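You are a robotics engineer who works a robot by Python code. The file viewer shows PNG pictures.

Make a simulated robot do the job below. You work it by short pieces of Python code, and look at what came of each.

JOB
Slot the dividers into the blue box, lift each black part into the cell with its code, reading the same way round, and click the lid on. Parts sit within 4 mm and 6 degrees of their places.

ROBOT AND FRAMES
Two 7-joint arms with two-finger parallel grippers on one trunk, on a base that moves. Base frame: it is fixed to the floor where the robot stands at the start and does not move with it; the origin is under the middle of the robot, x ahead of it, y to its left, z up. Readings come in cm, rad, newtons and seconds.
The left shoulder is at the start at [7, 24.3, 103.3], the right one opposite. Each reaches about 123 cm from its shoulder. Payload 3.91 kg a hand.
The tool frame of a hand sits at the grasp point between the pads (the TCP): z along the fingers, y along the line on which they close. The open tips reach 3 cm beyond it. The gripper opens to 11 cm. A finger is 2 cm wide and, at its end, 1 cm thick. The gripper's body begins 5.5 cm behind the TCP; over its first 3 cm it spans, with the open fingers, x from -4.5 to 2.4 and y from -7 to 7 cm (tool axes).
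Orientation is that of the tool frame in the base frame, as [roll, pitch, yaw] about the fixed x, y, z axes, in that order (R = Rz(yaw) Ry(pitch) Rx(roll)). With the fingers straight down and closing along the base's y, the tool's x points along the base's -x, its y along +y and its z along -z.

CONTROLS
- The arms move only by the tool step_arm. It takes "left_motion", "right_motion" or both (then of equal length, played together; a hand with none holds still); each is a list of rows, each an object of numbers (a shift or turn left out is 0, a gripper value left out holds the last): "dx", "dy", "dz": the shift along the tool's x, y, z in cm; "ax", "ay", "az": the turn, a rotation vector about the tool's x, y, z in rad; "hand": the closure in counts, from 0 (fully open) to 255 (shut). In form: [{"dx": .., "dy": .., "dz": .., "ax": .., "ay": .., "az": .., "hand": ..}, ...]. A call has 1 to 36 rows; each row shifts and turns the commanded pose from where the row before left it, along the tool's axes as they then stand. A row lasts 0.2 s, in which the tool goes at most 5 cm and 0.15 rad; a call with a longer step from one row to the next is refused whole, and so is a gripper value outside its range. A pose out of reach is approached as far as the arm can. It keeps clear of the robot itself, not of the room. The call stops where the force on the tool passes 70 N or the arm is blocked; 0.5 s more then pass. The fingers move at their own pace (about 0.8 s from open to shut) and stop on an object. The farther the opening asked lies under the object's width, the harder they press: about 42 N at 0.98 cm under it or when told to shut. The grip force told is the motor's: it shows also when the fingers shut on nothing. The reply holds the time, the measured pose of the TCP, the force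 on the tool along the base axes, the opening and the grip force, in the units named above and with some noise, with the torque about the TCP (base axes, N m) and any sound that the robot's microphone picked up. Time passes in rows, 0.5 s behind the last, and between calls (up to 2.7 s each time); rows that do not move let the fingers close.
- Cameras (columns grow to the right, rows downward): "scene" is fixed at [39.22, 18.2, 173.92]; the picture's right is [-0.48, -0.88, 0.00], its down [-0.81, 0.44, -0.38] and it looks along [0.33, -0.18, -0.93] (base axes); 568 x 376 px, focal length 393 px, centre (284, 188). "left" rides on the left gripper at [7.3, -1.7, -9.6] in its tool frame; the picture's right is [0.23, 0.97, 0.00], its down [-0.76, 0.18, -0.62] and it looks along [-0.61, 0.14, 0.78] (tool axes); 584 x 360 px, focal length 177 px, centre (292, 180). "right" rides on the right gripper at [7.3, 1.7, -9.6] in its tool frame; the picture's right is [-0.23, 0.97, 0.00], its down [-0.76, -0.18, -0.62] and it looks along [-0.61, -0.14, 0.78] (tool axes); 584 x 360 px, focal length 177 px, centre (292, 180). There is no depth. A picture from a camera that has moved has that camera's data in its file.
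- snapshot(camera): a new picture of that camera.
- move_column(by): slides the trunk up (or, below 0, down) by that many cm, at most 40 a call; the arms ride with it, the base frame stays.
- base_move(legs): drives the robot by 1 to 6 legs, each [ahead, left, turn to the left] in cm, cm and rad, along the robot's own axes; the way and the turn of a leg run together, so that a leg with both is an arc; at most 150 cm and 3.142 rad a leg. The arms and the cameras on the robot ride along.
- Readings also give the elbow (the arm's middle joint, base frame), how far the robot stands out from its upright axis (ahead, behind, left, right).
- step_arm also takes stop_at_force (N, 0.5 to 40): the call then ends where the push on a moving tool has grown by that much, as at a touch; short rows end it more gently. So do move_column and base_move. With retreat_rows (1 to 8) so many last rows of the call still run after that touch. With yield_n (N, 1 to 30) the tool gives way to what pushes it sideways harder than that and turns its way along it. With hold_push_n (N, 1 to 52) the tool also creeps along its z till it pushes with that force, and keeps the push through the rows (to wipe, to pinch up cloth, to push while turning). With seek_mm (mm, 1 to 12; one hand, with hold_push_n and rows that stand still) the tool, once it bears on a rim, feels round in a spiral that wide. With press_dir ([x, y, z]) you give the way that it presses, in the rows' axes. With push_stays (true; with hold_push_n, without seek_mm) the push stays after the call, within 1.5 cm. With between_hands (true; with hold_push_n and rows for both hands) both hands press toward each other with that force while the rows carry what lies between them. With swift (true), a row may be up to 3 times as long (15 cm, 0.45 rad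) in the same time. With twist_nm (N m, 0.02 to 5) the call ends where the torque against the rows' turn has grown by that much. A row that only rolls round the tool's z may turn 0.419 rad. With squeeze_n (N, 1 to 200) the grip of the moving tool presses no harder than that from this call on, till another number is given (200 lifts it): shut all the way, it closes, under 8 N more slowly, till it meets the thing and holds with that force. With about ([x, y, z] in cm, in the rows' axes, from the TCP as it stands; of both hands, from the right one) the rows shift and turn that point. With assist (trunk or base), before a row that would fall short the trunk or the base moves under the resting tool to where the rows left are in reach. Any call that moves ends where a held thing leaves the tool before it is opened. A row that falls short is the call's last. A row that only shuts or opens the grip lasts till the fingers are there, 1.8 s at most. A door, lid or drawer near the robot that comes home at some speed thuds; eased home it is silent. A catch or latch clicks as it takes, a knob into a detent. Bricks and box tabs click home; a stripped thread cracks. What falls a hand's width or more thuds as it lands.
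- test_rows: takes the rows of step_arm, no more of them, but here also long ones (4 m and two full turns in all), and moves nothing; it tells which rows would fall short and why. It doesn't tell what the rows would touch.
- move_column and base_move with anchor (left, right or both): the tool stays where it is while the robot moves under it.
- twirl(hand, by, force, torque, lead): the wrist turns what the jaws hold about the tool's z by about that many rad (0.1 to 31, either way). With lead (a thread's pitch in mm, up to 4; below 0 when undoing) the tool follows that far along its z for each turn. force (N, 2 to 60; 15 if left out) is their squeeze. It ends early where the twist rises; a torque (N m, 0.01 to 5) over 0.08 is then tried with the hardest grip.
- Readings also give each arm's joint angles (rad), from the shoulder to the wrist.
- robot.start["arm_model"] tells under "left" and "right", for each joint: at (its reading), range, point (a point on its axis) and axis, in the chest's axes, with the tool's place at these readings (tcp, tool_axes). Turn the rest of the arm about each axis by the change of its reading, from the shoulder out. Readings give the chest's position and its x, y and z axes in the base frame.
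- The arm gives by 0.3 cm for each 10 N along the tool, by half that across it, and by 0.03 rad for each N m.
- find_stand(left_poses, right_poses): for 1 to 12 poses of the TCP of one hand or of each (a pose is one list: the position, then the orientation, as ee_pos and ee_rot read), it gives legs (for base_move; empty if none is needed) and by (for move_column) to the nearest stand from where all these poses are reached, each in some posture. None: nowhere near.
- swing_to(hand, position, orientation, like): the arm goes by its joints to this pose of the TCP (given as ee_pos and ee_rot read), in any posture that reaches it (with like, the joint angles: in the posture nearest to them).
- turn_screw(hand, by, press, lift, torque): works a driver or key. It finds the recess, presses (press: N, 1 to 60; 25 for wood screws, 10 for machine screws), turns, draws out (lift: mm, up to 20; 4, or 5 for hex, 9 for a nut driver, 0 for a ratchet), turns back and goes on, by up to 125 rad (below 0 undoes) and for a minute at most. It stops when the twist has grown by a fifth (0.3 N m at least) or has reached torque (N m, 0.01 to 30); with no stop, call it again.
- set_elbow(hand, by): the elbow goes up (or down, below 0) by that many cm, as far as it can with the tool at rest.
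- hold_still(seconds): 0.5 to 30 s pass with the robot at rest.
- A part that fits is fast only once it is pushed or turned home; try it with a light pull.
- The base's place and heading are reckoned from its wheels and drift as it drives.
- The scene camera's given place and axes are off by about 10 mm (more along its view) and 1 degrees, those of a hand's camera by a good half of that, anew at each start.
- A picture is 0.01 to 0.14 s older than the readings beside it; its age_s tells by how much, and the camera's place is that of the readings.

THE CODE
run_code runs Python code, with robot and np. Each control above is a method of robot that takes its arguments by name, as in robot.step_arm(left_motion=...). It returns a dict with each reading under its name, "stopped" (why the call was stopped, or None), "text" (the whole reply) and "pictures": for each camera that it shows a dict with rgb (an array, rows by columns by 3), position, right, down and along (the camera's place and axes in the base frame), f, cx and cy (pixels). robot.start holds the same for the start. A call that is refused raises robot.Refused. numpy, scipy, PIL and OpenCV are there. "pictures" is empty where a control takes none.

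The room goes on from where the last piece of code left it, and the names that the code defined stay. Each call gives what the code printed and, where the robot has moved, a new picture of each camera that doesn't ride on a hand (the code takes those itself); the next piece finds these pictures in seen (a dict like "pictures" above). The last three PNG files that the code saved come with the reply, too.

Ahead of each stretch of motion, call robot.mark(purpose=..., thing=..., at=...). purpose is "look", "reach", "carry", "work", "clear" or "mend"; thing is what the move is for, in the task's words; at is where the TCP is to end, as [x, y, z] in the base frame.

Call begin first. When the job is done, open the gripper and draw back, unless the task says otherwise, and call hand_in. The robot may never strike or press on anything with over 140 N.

Request:
begin()

```text
The code runs in /workdir/runs/start0.
clock: 0.0
left_ee_pos: [85.23, 32.77, 109.05]
left_ee_rot: [-3.141, -0.002, 3.141]
left_contact_force: [-0.1, 0.6, 0.1]
left_torque: [0.02, -0.01, 0.01]
left_opening: 11.01
left_grasp_force: 0.1
left_joint angles: [1.632, 0.775, -1.164, 1.489, 1.571, -2.016, 0.723]
left_elbow: [47.85, 59.42, 107.16]
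right_ee_pos: [77.96, -21.48, 118.08]
right_ee_rot: [-3.139, -0.001, -3.141]
right_contact_force: [0.3, 0.1, -0.2]
right_torque: [-0.04, 0.0, 0.01]
right_opening: 11.01
right_grasp_force: 0.1
right_joint angles: [1.831, 0.707, -1.278, 1.604, -1.344, 2.014, -2.164]
right_elbow: [48.79, -56.48, 115.55]
trunk travel left (down, up): [-47.8, 46.2]
robot x, y, heading: [0.05, -0.31, 0.002]
stands out: [92.0, 27.0, 69.3, 66.0]
chest position: [1.06, 0.02, 103.31]
chest axes: [[0.9999, 0.0, -0.0106], [0.0, 1.0, -0.0005], [0.0106, 0.0005, 0.9999]]
at 0 s; pictures: scene
```

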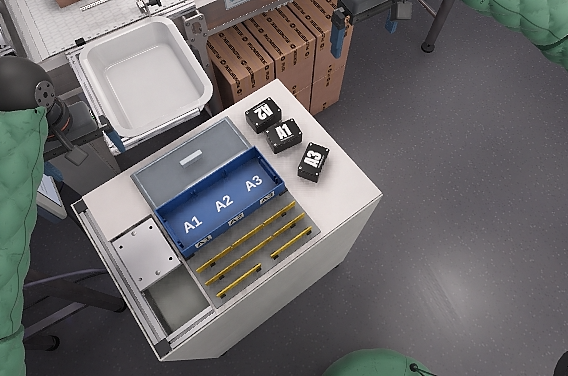

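```python
from PIL import Image
import cv2, json
print(robot.start.keys())
for k,v in robot.start.items():
    if k not in('pictures',): print(k, v)
p=robot.start['pictures']['scene']
print({k:v for k,v in p.items() if k!='rgb'})
def up(p,name,box=None,s=4):
    im=Image.fromarray(p['rgb'] if isinstance(p,dict) else p)
    if box: im=im.crop(box)
    im=im.resize((int(im.width*s),int(im.height*s)),Image.LANCZOS); im.save(name)
up(p,'s.png',(110,80,350,320),5)
L=robot.snapshot(camera='left');R=robot.snapshot(camera='right')
print(L.keys())
up(L['pictures']['left'],'l.png',s=2);up(R['pictures']['right'],'r.png',s=2)
```

```text
dict_keys(['stopped', 'text', 'clock', 'left_ee_pos', 'left_ee_rot', 'left_contact_force', 'left_torque', 'left_opening', 'left_grasp_force', 'left_joint angles', 'left_elbow', 'right_ee_pos', 'right_ee_rot', 'right_contact_force', 'right_torque', 'right_opening', 'right_grasp_force', 'right_joint angles', 'right_elbow', 'trunk travel left (down, up)', 'robot x, y, heading', 'stands out', 'chest position', 'chest axes', 'pictures', 'arm_model'])
stopped None
text clock: 0.0
left_ee_pos: [85.23, 32.77, 109.05]
left_ee_rot: [-3.141, -0.002, 3.141]
left_contact_force: [-0.1, 0.6, 0.1]
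left_torque: [0.02, -0.01, 0.01]
left_opening: 11.01
left_grasp_force: 0.1
left_joint angles: [1.632, 0.775, -1.164, 1.489, 1.571, -2.016, 0.723]
left_elbow: [47.85, 59.42, 107.16]
right_ee_pos: [77.96, -21.48, 118.08]
right_ee_rot: [-3.139, -0.001, -3.141]
right_contact_force: [0.3, 0.1, -0.2]
right_torque: [-0.04, 0.0, 0.01]
right_opening: 11.01
right_grasp_force: 0.1
right_joint angles: [1.831, 0.707, -1.278, 1.604, -1.344, 2.014, -2.164]
right_elbow: [48.79, -56.48, 115.55]
trunk travel left (down, up): [-47.8, 46.2]
robot x, y, heading: [0.05, -0.31, 0.002]
stands out: [92.0, 27.0, 69.3, 66.0]
chest position: [1.06, 0.02, 103.31]
chest axes: [[0.9999, 0.0, -0.0106], [0.0, 1.0, -0.0005], [0.0106, 0.0005, 0.9999]]
clock 0.0
left_ee_pos [85.23, 32.77, 109.05]
left_ee_rot [-3.141, -0.002, 3.141]
left_contact_force [-0.1, 0.6, 0.1]
left_torque [0.02, -0.01, 0.01]
left_opening 11.01
left_grasp_force 0.1
left_joint angles [1.632, 0.775, -1.164, 1.489, 1.571, -2.016, 0.723]
left_elbow [47.85, 59.42, 107.16]
right_ee_pos [77.96, -21.48, 118.08]
right_ee_rot [-3.139, -0.001, -3.141]
right_contact_force [0.3, 0.1, -0.2]
right_torque [-0.04, 0.0, 0.01]
right_opening 11.01
right_grasp_force 0.1
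right_joint angles [1.831, 0.707, -1.278, 1.604, -1.344, 2.014, -2.164]
right_elbow [48.79, -56.48, 115.55]
trunk travel left (down, up) [-47.8, 46.2]
robot x, y, heading [0.05, -0.31, 0.002]
stands out [92.0, 27.0, 69.3, 66.0]
chest position [1.06, 0.02, 103.31]
chest axes [[0.9999, 0.0, -0.0106], [0.0, 1.0, -0.0005], [0.0106, 0.0005, 0.9999]]
arm_model {'left': {'at': [1.63171, 0.77423, -1.16413, 1.48824, 1.57167, -2.01516, 0.72169], 'range': [[-1.15192, 2.96706], [-0.40143, 2.56563], [-2.56563, 2.56563], [0.03491, 2.51327], [-2.86234, 2.86234], [-2.00713, 2.00713], [-3.00197, 3.00197]], 'point': [[5.9, 15.53, 0.15], [5.9, 24.2, 0.15], [17.47, 35.54, 0.99], [46.74, 59.57, 4.57], [59.87, 52.82, 11.7], [82.58, 32.55, 26.74], [82.69, 32.56, 21.24]], 'axis': [[0.0, -1.0, -0.0005], [-0.0715, -0.0005, 0.9974], [-0.7131, -0.6992, -0.0515], [0.3416, -0.2824, -0.8964], [-0.6689, 0.597, -0.4429], [-0.6605, -0.7507, -0.0143], [-0.0204, -0.0011, 0.9998]], 'slides': [False, False, False, False, False, False, False], 'tcp': [82.97, 32.57, 7.74], 'tool_axes': [[-0.9998, 0.0, -0.0204], [-0.0001, 1.0, 0.0011], [0.0204, 0.0011, -0.9998]]}, 'right': {'at': [1.83137, 0.70721, -1.27758, 1.60413, -1.3446, 2.01324, -2.16473], 'range': [[-1.15192, 2.96706], [-0.40143, 2.56563], [-2.56563, 2.56563], [0.03491, 2.51327], [-2.86234, 2.86234], [-2.00713, 2.00713], [-3.00197, 3.00197]], 'point': [[5.9, -15.64, 0.13], [5.9, -24.3, 0.13], [17.78, -34.85, 3.42], [47.45, -56.74, 12.77], [58.17, -47.1, 20.59], [75.04, -21.68, 35.47], [75.15, -21.68, 29.97]], 'axis': [[0.0, -1.0, -0.0005], [0.2679, 0.0005, -0.9635], [0.7324, -0.6498, 0.2033], [-0.4373, -0.2202, 0.8719], [0.497, 0.7488, 0.4384], [-0.8285, 0.5598, -0.0169], [0.0204, -0.0001, -0.9998]], 'slides': [False, False, False, False, False, False, False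], 'tcp': [75.43, -21.68, 16.47], 'tool_axes': [[-0.9998, 0.0001, -0.0204], [0.0001, 1.0, -0.0001], [0.0204, -0.0001, -0.9998]]}}
{'position': array([ 39.22,  18.2 , 173.92]), 'right': array([-0.4757, -0.8796,  0.    ]), 'down': array([-0.8147,  0.4406, -0.3769]), 'along': array([ 0.3315, -0.1793, -0.9263]), 'f': 393.2, 'cx': 284.0, 'cy': 188.0, 'age_s': 0.074}
dict_keys(['stopped', 'text', 'taken', 'pictures'])
at 0 s; pictures: s.png, l.png, r.png
```

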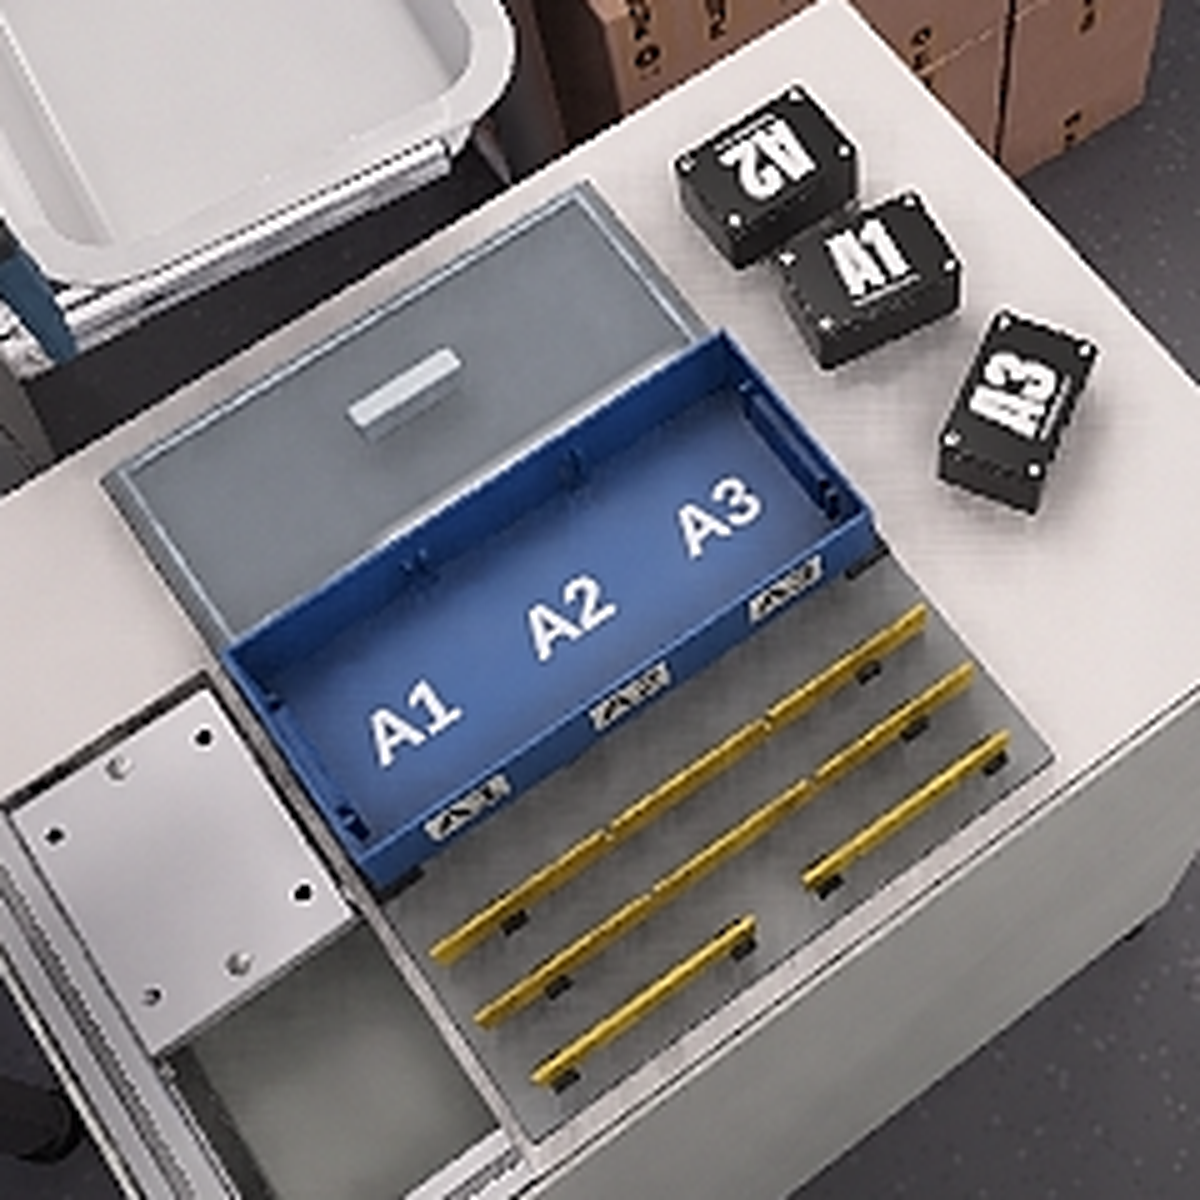

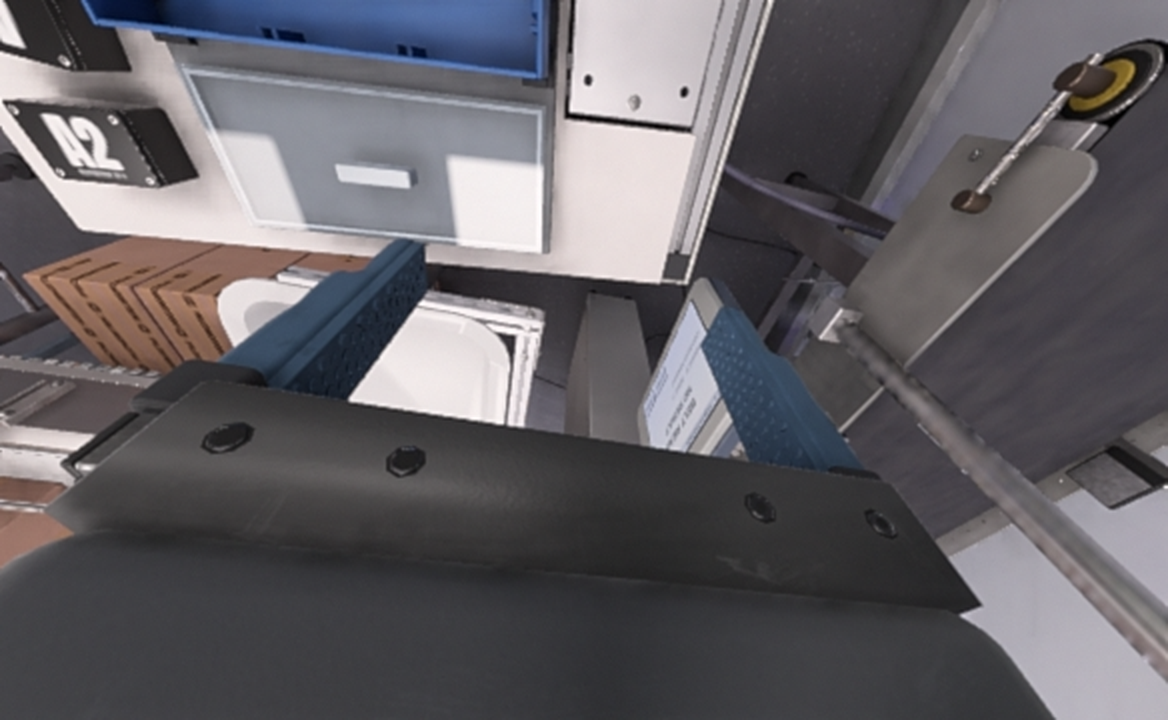

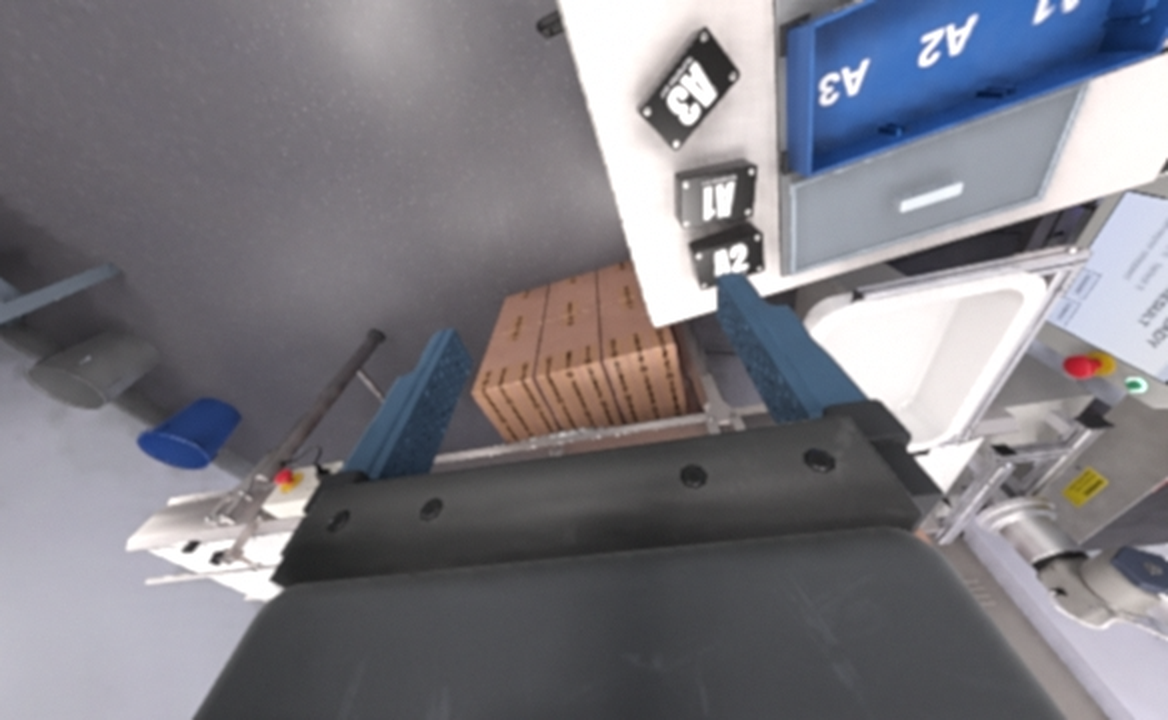

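```python
from scipy.spatial.transform import Rotation as Rot
def snap(cam,n=6):
    ps=[robot.snapshot(camera=cam)['pictures'][cam] for _ in range(n)]
    p=dict(ps[-1]); p['rgb']=np.clip(np.mean([q['rgb'].astype(float) for q in ps],0)+.5,0,255).astype(np.uint8)
    for k in ('position','right','down','along'): p[k]=np.mean([np.array(q[k]) for q in ps],0)
    return p
def ray(p,u,v):
    d=np.array(p['along'])+np.array(p['right'])*(u-p['cx'])/p['f']+np.array(p['down'])*(v-p['cy'])/p['f']
    return np.array(p['position'],float),d/np.linalg.norm(d)
def onz(p,u,v,z):
    o,d=ray(p,u,v); return o+d*(z-o[2])/d[2]
def proj(p,X):
    d=np.array(X,float)-np.array(p['position']); 
    A=np.array([p['right'],p['down'],p['along']]).T
    c=np.linalg.solve(A,d.T).T
    return np.stack([p['cx']+p['f']*c[...,0]/c[...,2],p['cy']+p['f']*c[...,1]/c[...,2]],-1)
def tri(obs):
    A=np.zeros((3,3));b=np.zeros(3)
    for p,u,v in obs:
        o,d=ray(p,u,v);M=np.eye(3)-np.outer(d,d);A+=M;b+=M@o
    X=np.linalg.solve(A,b)
    return X,[np.round(proj(p,X)-[u,v],1) for p,u,v in obs]
from PIL import ImageDraw
def upg(p,name,box,s,step=10,pts=None):
    im=Image.fromarray(p['rgb']).crop(box); im=im.resize((int(im.width*s),int(im.height*s)),Image.BICUBIC)
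    d=ImageDraw.Draw(im)
    for u in range(-(-box[0]//step)*step,box[2],step):
        x=(u-box[0])*s; d.line([(x,0),(x,8)],fill=(255,0,0)); d.text((x+2,8),str(u),fill=(255,0,0))
    for v in range(-(-box[1]//step)*step,box[3],step):
        y=(v-box[1])*s; d.line([(0,y),(8,y)],fill=(255,0,0)); d.text((10,y-4),str(v),fill=(255,0,0))
    if pts is not None:
        for u,v in pts:
            x=(u-box[0])*s;y=(v-box[1])*s; d.ellipse([x-2,y-2,x+2,y+2],outline=(255,0,0))
    im.save(name)
S0=snap('scene',16);L0=snap('left',12);R0=snap('right',12)
print({k:v for k,v in L0.items() if k!='rgb'});print({k:v for k,v in R0.items() if k!='rgb'})
upg(S0,'s.png',(120,90,340,310),6)
upg(L0,'l.png',(0,0,360,160),4)
upg(R0,'r.png',(300,0,584,170),5)
print(robot.snapshot(camera='scene')['text'])
```

```text
{'position': array([ 78.07,  31.11, 118.62]), 'right': array([-2.268e-01,  9.739e-01,  5.000e-04]), 'down': array([0.7615, 0.1771, 0.6236]), 'along': array([ 0.6072,  0.1418, -0.7818]), 'f': 177.4, 'cx': 292.0, 'cy': 180.0, 'age_s': 0.021}
{'position': array([ 70.83, -19.72, 127.6 ]), 'right': array([ 0.2284,  0.9735, -0.0015]), 'down': array([ 0.762 , -0.1778,  0.6226]), 'along': array([ 0.6059, -0.1433, -0.7825]), 'f': 177.4, 'cx': 292.0, 'cy': 180.0, 'age_s': 0.043}
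taken
at 0 s; pictures: s.png, l.png, r.png
```

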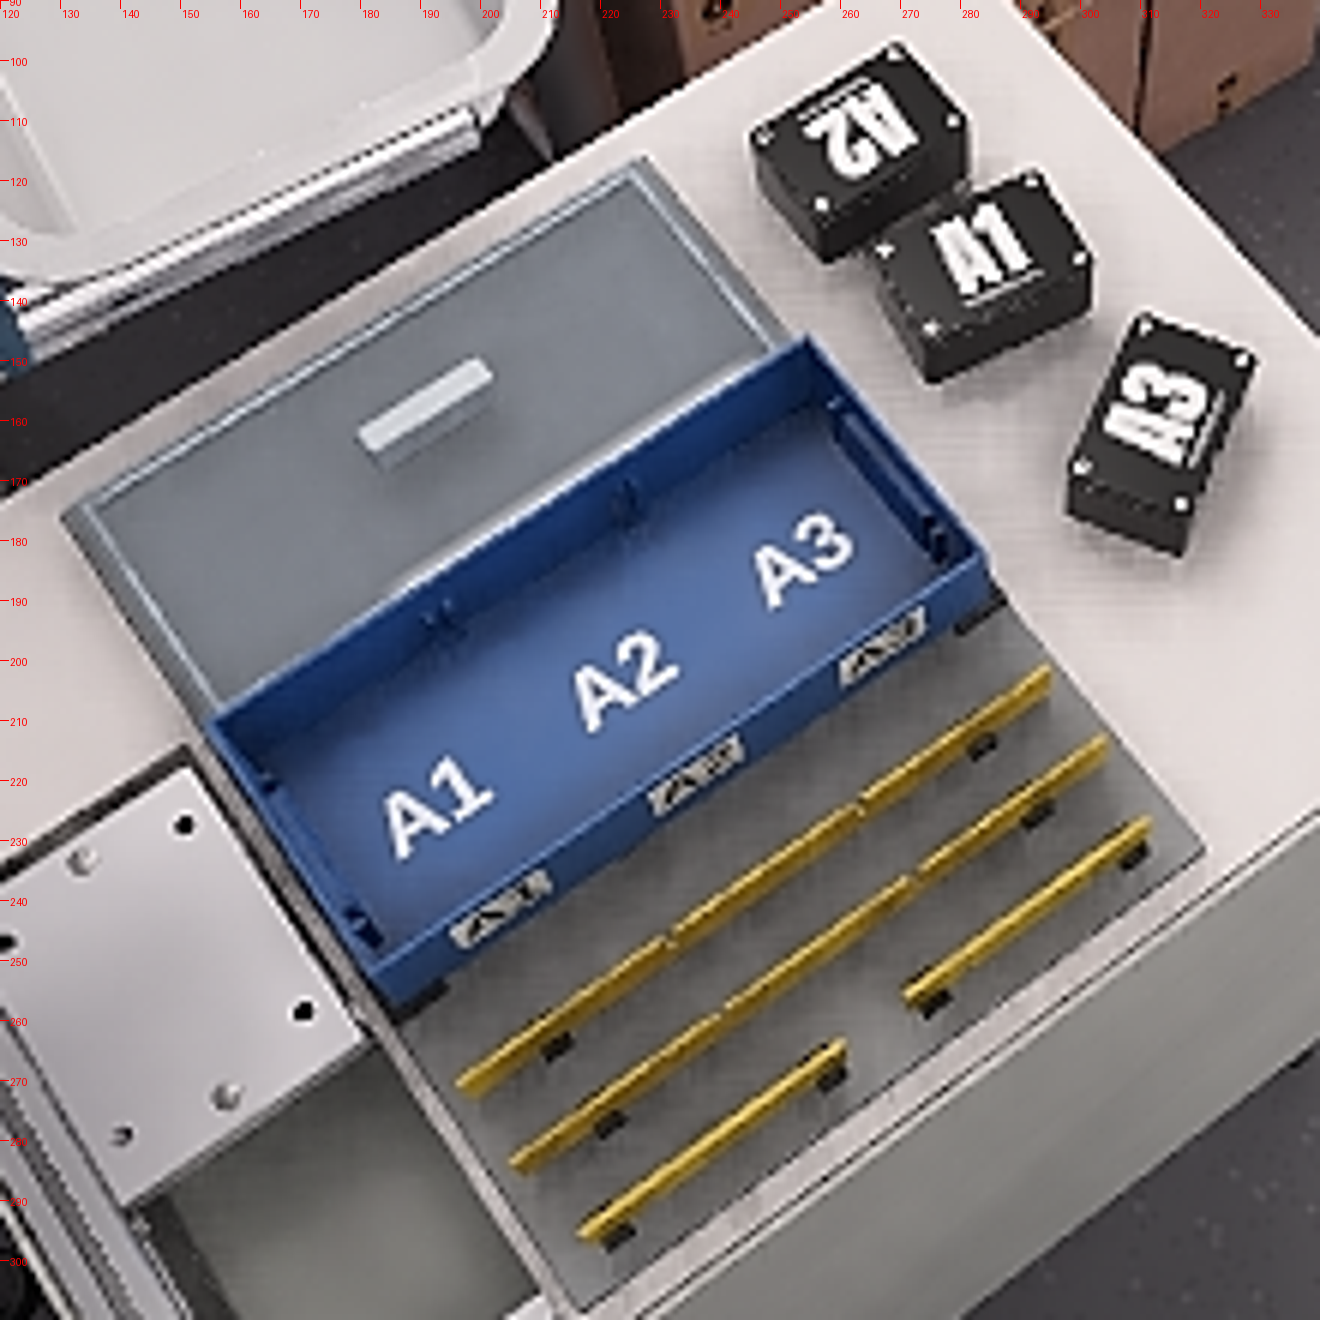

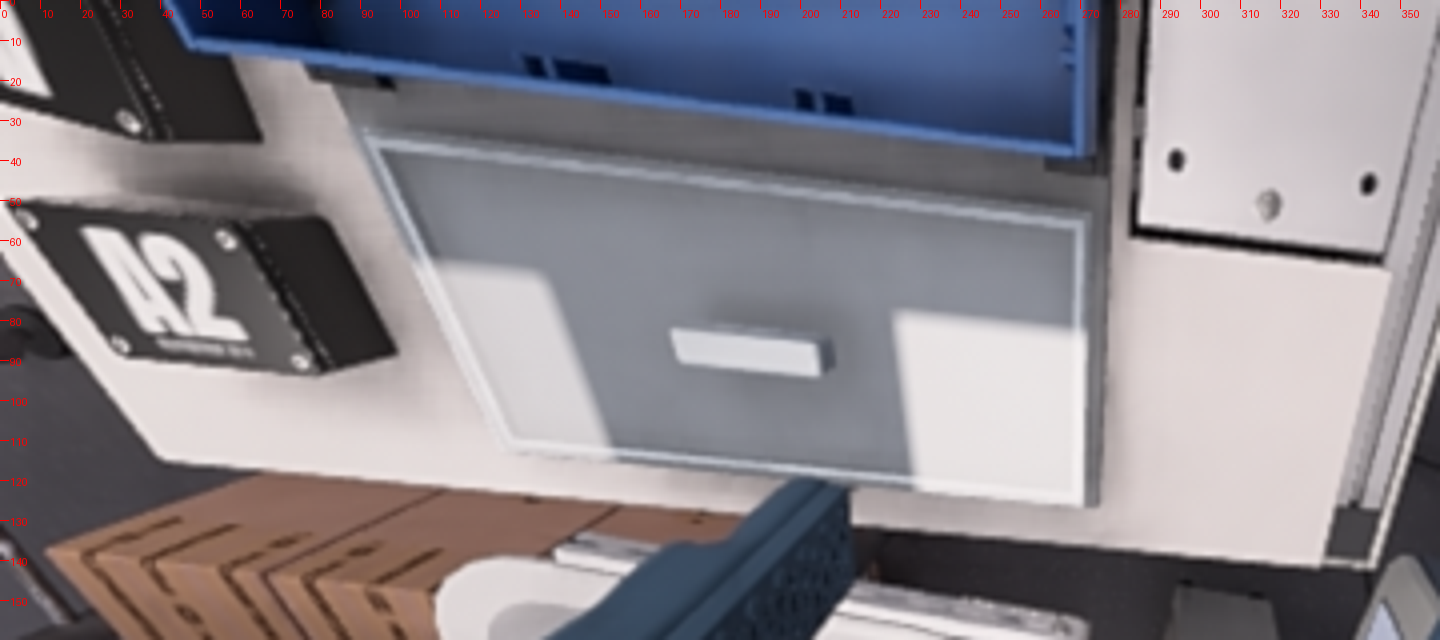

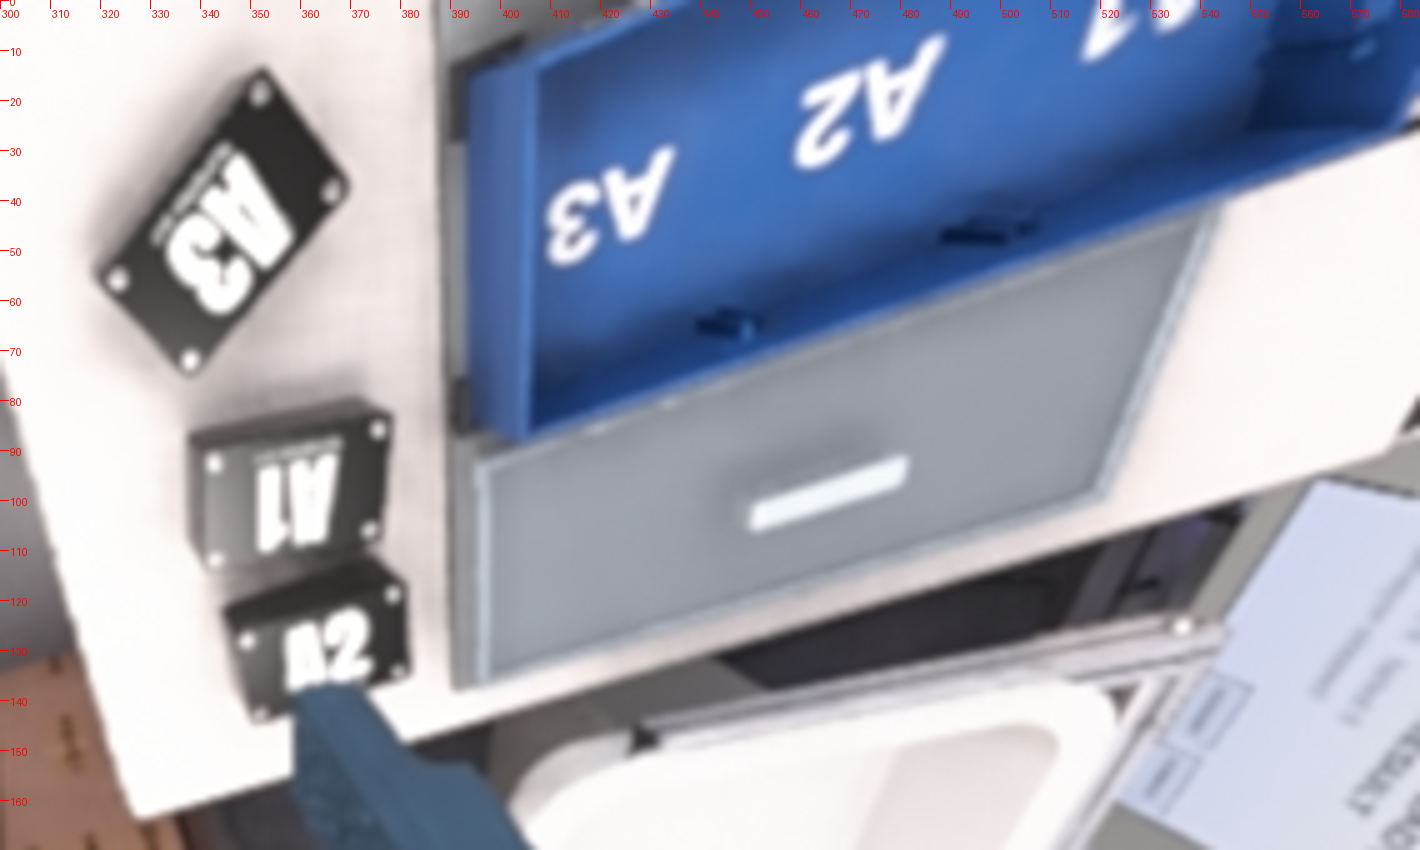

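```python
s=lambda x,y:(S0,120+x/6,90+y/6); r=lambda x,y:(R0,300+x/5,y/5); l=lambda x,y:(L0,x/4,y/4)
P0={'A3a':[s(1146,323),r(190,359)],'A3b':[s(1244,358),r(117,280)],'A3c':[s(1181,503),r(260,93)],'A3d':[s(1082,467),r(332,190)],
'A1fl':[s(884,250),r(371,529),l(128,121)],'A1fr':[s(1033,180),r(215,559)],'A1nr':[s(1080,258),r(214,463)],'A1nl':[s(931,329),r(378,429)],
'A2fl':[s(763,137),r(399,671),l(301,361)],'A2fr':[s(894,53),r(260,713),l(120,345)],'A2nr':[s(953,121),r(247,640),l(27,218)],'A2nl':[s(822,204),r(393,594),l(226,238)],
'boxfr':[s(808,337),r(525,438),l(190,50)],'boxnr':[s(988,553),r(530,62)],'boxfl':[s(208,722),l(1088,157)],
'hfl':[s(358,433),l(822,377),r(908,478)],'hfr':[s(478,356),l(679,362),r(752,532)],'hnr':[s(494,377),l(670,327),r(750,508)],'hnl':[s(373,455),l(818,340),r(905,455)],
'hole1':[s(184,824),l(1176,160)],'hole2':[s(6,942),l(1368,184)]}
for k,v in P0.items():
    X,e=tri(v);print(k,X.round(2),e)
```

```text
A3a [ 78.66 -11.38  83.89] [array([1. , 0.8]), array([0.9, 1.4])]
A3b [ 75.11 -14.11  84.25] [array([0.9, 0.5]), array([0.9, 1.2])]
A3c [70.67 -8.37 84.  ] [array([0.7, 0.4]), array([0.7, 1. ])]
A3d [74.18 -5.63 83.66] [array([0.8, 0.5]), array([0.6, 1.1])]
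A1fl [86.06 -3.68 86.24] [array([ 4.8, -1.3]), array([ 4.3, -2.5]), array([8.9, 7.3])]
A1fr [ 87.61 -10.7   83.18] [array([0.8, 0.9]), array([0.5, 1.2])]
A1nr [ 83.1  -10.55  83.38] [array([0.8, 0.7]), array([0.6, 1.1])]
A1nl [83.39 -3.21 82.96] [array([0.5, 0.5]), array([0.3, 0.8])]
A2fl [93.53 -1.86 86.07] [array([ 5.5, -1.1]), array([ 4.1, -1.8]), array([7.1, 5.3])]
A2fr [94.38 -8.7  86.29] [array([ 5.3, -0.5]), array([ 3.7, -1. ]), array([6.8, 4.9])]
A2nr [90.15 -9.26 86.3 ] [array([ 4.9, -0.7]), array([ 3.7, -1.6]), array([7.6, 6.1])]
A2nl [89.34 -2.47 86.12] [array([ 5.1, -1.2]), array([ 4.2, -2.5]), array([7.8, 6.7])]
boxfr [83.1   1.44 88.06] [array([ 4.5, -1.8]), array([ 4.8, -3.2]), array([10.1,  7.7])]
boxnr [71.94  0.2  85.72] [array([0.4, 0.3]), array([0.3, 0.7])]
boxfl [78.36 29.4  90.74] [array([ 2.1, -2.7]), array([ 5.8, -1.9])]
hfl [89.33 19.26 85.47] [array([ 5.3, -2.3]), array([5.9, 4.7]), array([ 4.6, -3.2])]
hfr [90.19 13.36 85.53] [array([ 5.4, -2.2]), array([6.4, 5.5]), array([ 4.7, -3.4])]
hnr [89.03 13.14 85.35] [array([ 5.6, -2.1]), array([6.7, 6.5]), array([ 5.1, -3.9])]
hnl [88.2  19.06 85.18] [array([ 5.6, -2.2]), array([6. , 6.4]), array([ 5.2, -4.3])]
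hole1 [77.81 32.41 84.29] [array([ 3.2, -3.1]), array([ 6.6, -1.1])]
hole2 [77.06 40.46 82.35] [array([ 4.7, -2.2]), array([6.8, 1.4])]
at 0 s; pictures: none, as the robot has not moved
```

```python
def ortho(p,z,xr,yr,s,name=None,grid=5,pts=None):
    # image: up=+x, left=+y
    H=int((xr[1]-xr[0])*s);W=int((yr[1]-yr[0])*s)
    xs=xr[1]-(np.arange(H)+.5)/s; ys=yr[1]-(np.arange(W)+.5)/s
    X=np.stack(np.broadcast_arrays(xs[:,None],ys[None,:],z),-1).reshape(-1,3)
    uv=proj(p,X).reshape(H,W,2).astype(np.float32)-.5
    a=cv2.remap(p['rgb'],uv[...,0],uv[...,1],cv2.INTER_CUBIC)
    if name:
        im=Image.fromarray(a);d=ImageDraw.Draw(im)
        for x in np.arange(np.ceil(xr[0]/grid)*grid,xr[1],grid):
            v=(xr[1]-x)*s;d.line([(0,v),(10,v)],fill=(255,0,0));d.text((12,v-5),'%g'%x,fill=(255,0,0))
            for y in np.arange(np.ceil(yr[0]/grid)*grid,yr[1],grid):
                u=(yr[1]-y)*s;d.point([(u,v),(u+1,v),(u-1,v),(u,v+1),(u,v-1)],fill=(255,0,0))
        for y in np.arange(np.ceil(yr[0]/grid)*grid,yr[1],grid):
            u=(yr[1]-y)*s;d.line([(u,0),(u,10)],fill=(255,0,0));d.text((u+2,10),'%g'%y,fill=(255,0,0))
        if pts is not None:
            for q in pts:
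                u=(yr[1]-q[1])*s;v=(xr[1]-q[0])*s;d.ellipse([u-3,v-3,u+3,v+3],outline=(0,255,0))
        im.save(name)
    return a
ortho(S0,81.,(40,100),(-20,50),18,'o.png');
upg(S0,'s.png',(180,190,330,310),9)
upg(S0,'s2.png',(145,135,295,265),9)
```

```text
at 0 s; pictures: o.png, s.png, s2.png
```

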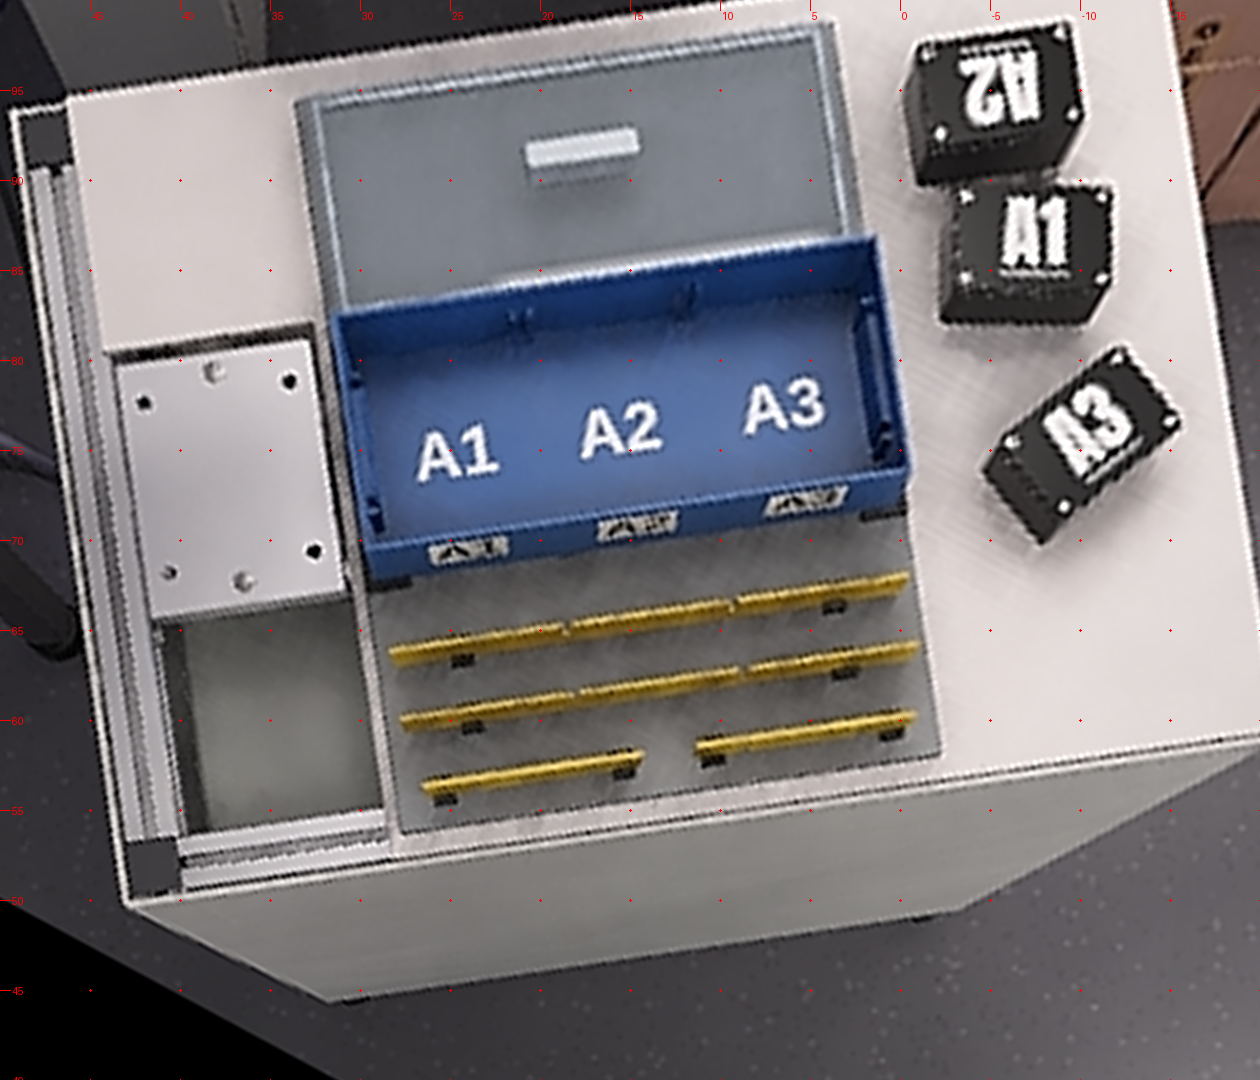

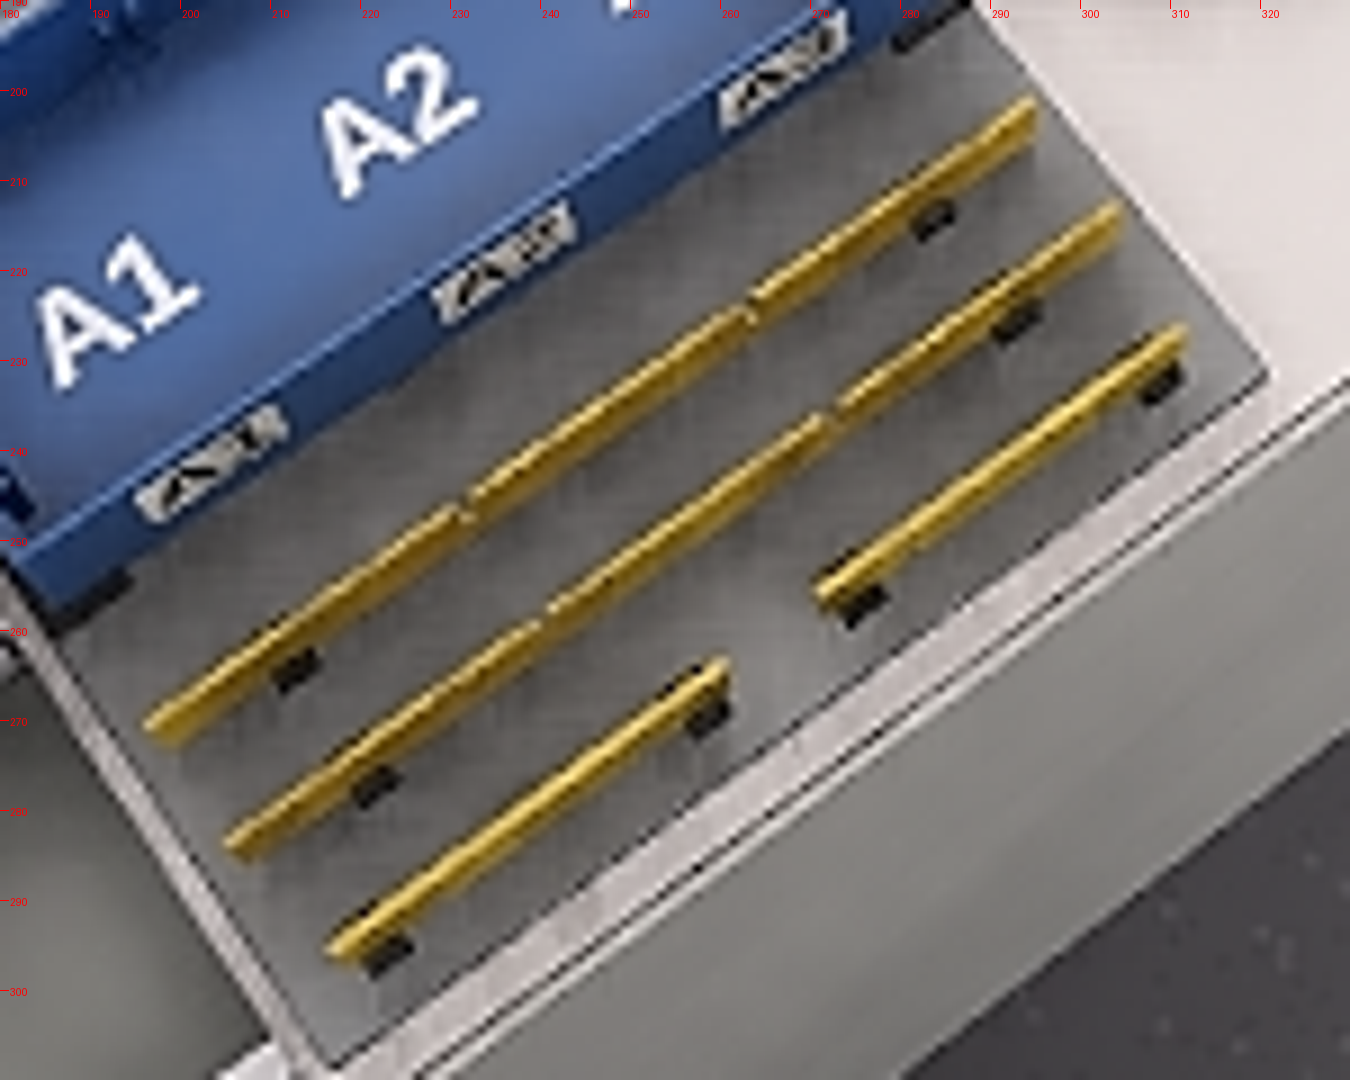

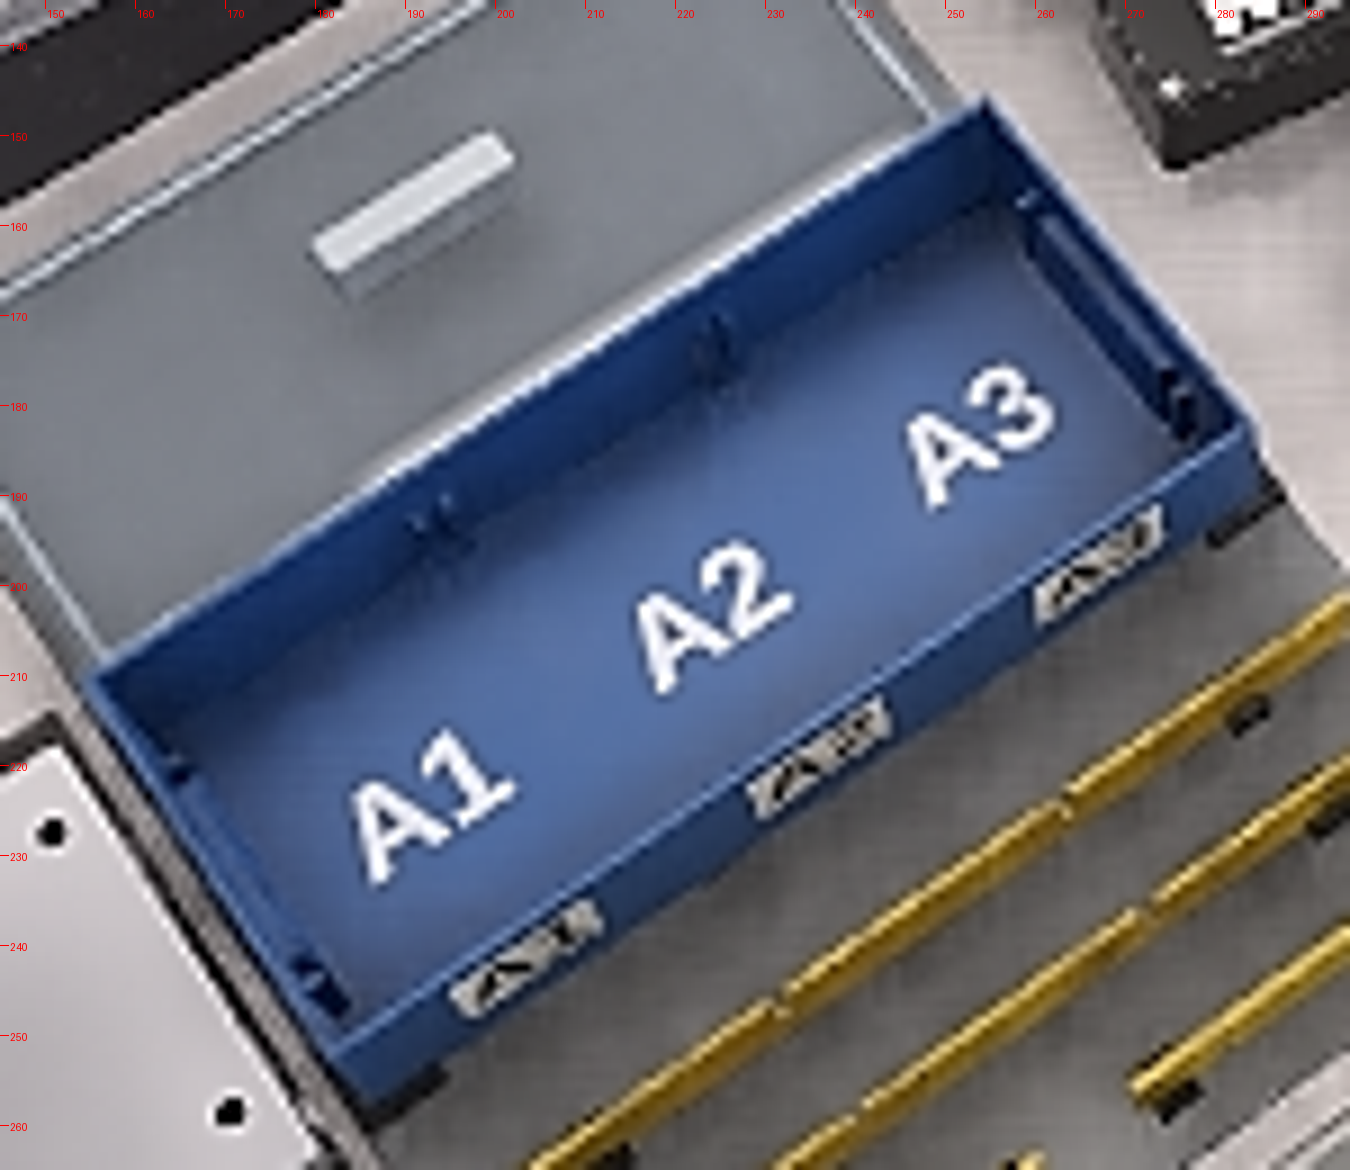

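```python
ST=dict(robot.start); LOG=[]
def Rdown(head_deg):
    a=np.radians(head_deg); x=np.array([np.cos(a),np.sin(a),0]); z=np.array([0,0,-1.]); return np.array([x,np.cross(z,x),z]).T
def cur(h): return np.array(ST[h+'_ee_pos'],float),Rot.from_euler('xyz',ST[h+'_ee_rot']).as_matrix()
def heading(R): return np.degrees(np.arctan2(R[1,0],R[0,0]))
def cnt(op): return float(np.clip(255*(1-op/11.),0,255))
def rows_from(p0,R0,poses,hands=None):
    rows=[]
    for i,(p,R) in enumerate(poses):
        d=R0.T@(p-p0); a=Rot.from_matrix(R0.T@R).as_rotvec()
        r=dict(dx=d[0],dy=d[1],dz=d[2],ax=a[0],ay=a[1],az=a[2]); r={k:float(v) for k,v in r.items()}
        if hands is not None and hands[i] is not None: r['hand']=hands[i]
        rows.append(r); p0,R0=p,R
    return rows
def line(p0,R0,p1,R1,v=3.5,w=0.12,n=None):
    p1=np.array(p1,float); rv=Rot.from_matrix(R0.T@R1).as_rotvec()
    if n is None: n=max(2,int(np.ceil(1.25*max(np.linalg.norm(p1-p0)/v,np.linalg.norm(rv)/w))))
    t=np.arange(1,n+1)/n; e=0.5*t+0.5*(3*t**2-2*t**3)
    return [(p0+(p1-p0)*k,R0@Rot.from_rotvec(rv*k).as_matrix()) for k in e]
def rep(r,h):
    ST.update({k:v for k,v in r.items() if k!='pictures'}); LOG.append({k:v for k,v in r.items() if k!='pictures'})
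    p,R=cur(h)
    print(h,'t',r.get('clock'),'pos',p,'head %.2f'%heading(R),'z',R[:,2].round(4),'F',r[h+'_contact_force'],'T',r[h+'_torque'],'open',r[h+'_opening'],'grip',r[h+'_grasp_force'],'stopped',r['stopped'])
    ex=[k for k in r if k not in robot.start]
    if ex: print({k:r[k] for k in ex})
    return r
def go(h,p1,R1,op=None,v=3.5,w=0.12,n=None,start=None,**kw):
    p0,R0=start if start is not None else cur(h)
    ps=line(p0,R0,p1,R1,v,w,n)
    hands=None if op is None else [cnt(op)]*len(ps)
    r=robot.step_arm(**{h+'_motion':rows_from(p0,R0,ps,hands)},**kw)
    return rep(r,h)
def test(h,poses):
    p0,R0=cur(h); r=robot.test_rows(**{h+'_motion':rows_from(p0,R0,[(np.array(p,float),R) for p,R in poses])}); print(r['text'])
test('left',[((73,27,106),Rdown(140)),((66,20,100),Rdown(98)),((63.5,14,85),Rdown(98)),((63.5,14,95),Rdown(98)),((79,16,95),Rdown(98)),((79,16,85),Rdown(98)),((58,5,85),Rdown(98)),((76,11,95),Rdown(188)),((76,11,85),Rdown(188)),((90,18,84),Rdown(98)),((92,-5,85),Rdown(98))])
ps=[robot.snapshot(camera='left')['pictures']['left'] for _ in range(4)]
for p in ps: print(p['position'],p['along'],p['right'])
```

```text
every row is in reach
[ 78.07  31.11 118.62] [ 0.6072  0.1418 -0.7818] [-2.268e-01  9.739e-01  5.000e-04]
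[ 78.07  31.11 118.62] [ 0.6072  0.1418 -0.7818] [-2.268e-01  9.739e-01  5.000e-04]
[ 78.07  31.11 118.62] [ 0.6072  0.1418 -0.7818] [-2.268e-01  9.739e-01  5.000e-04]
[ 78.07  31.11 118.62] [ 0.6072  0.1418 -0.7818] [-2.268e-01  9.739e-01  5.000e-04]
at 0 s; pictures: scene
```

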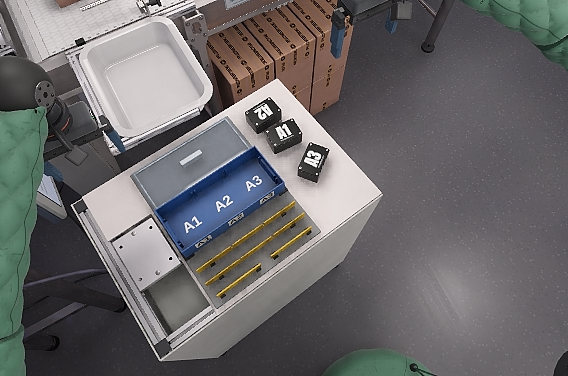

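```python
robot.mark(purpose='reach',thing='long divider',at=[63.5,14.5,85])
r=go('left',(75.5,25,102),Rdown(145))
print(r['text'])
L1=snap('left',12); print(L1['position'],L1['along'])
upg(L1,'l.png',(0,0,584,240),2.6,20)
```

```text
left t 2.5 pos [ 75.36  24.89 102.11] head 145.30 z [ 0.0024  0.0052 -1.    ] F [-0.2, -0.2, 0.7] T [-0.03, 0.01, 0.0] open 11.01 grip 0.1 stopped None
{"left joints allow a turn about the tool's z of": [3.316, -2.618]}
clock: 2.5
left_ee_pos: [75.36, 24.89, 102.11]
left_ee_rot: [3.136, -0.001, 2.536]
left_contact_force: [-0.2, -0.2, 0.7]
left_torque: [-0.03, 0.01, 0.0]
left_opening: 11.01
left_grasp_force: 0.1
left_joint angles: [1.735, 0.866, -1.429, 1.822, 1.73, -1.798, 0.375]
left_elbow: [44.41, 63.02, 110.19]
right_ee_pos: [77.95, -21.47, 118.04]
right_ee_rot: [-3.139, -0.001, -3.141]
right_contact_force: [0.6, -0.4, 0.7]
right_torque: [-0.04, 0.0, -0.04]
right_opening: 11.01
right_grasp_force: 0.0
right_joint angles: [1.831, 0.707, -1.278, 1.602, -1.346, 2.014, -2.166]
right_elbow: [48.65, -56.56, 115.27]
left joints allow a turn about the tool's z of: [3.316, -2.618]
trunk travel left (down, up): [-47.8, 46.2]
robot x, y, heading: [0.05, -0.31, 0.002]
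stands out: [84.5, 27.0, 71.8, 66.0]
chest position: [1.0, 0.12, 103.2]
chest axes: [[0.9999, 0.0, -0.0101], [0.0, 1.0, -0.0004], [0.0101, 0.0004, 0.9999]]
[ 68.31  27.68 111.73] [ 0.5822 -0.2249 -0.7813]
at 3 s; pictures: scene, l.png
```

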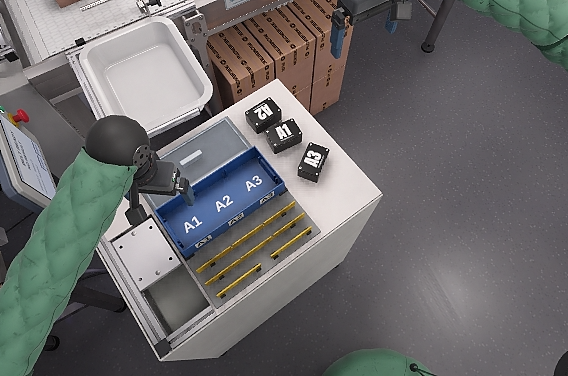

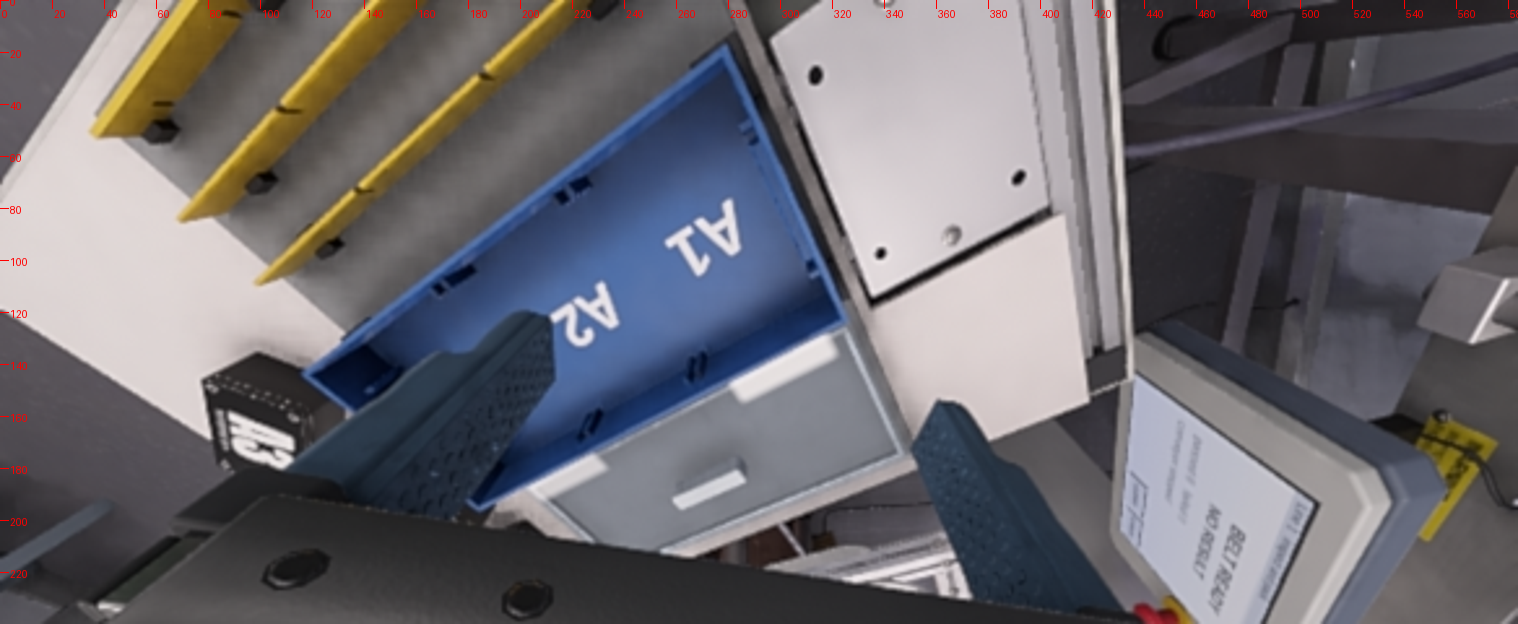

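```python
S1=snap('scene',8); PS1=cur('left')
r=go('left',(68.5,19,97.5),Rdown(116),op=2.4)
L2=snap('left',12);S2=snap('scene',8); PS2=cur('left')
upg(L2,'l.png',(0,0,584,240),2.6,20)
upg(L1,'l1.png',(100,0,420,210),5,10)
```

```text
left t 4.3 pos [68.53 18.87 97.6 ] head 115.79 z [-6.e-04 -7.e-03 -1.e+00] F [-0.1, 1.1, -1.0] T [-0.03, 0.05, -0.05] open 2.36 grip 0.1 stopped None
{"left joints allow a turn about the tool's z of": [2.967, -2.967]}
at 4 s; pictures: scene, l.png, l1.png
```

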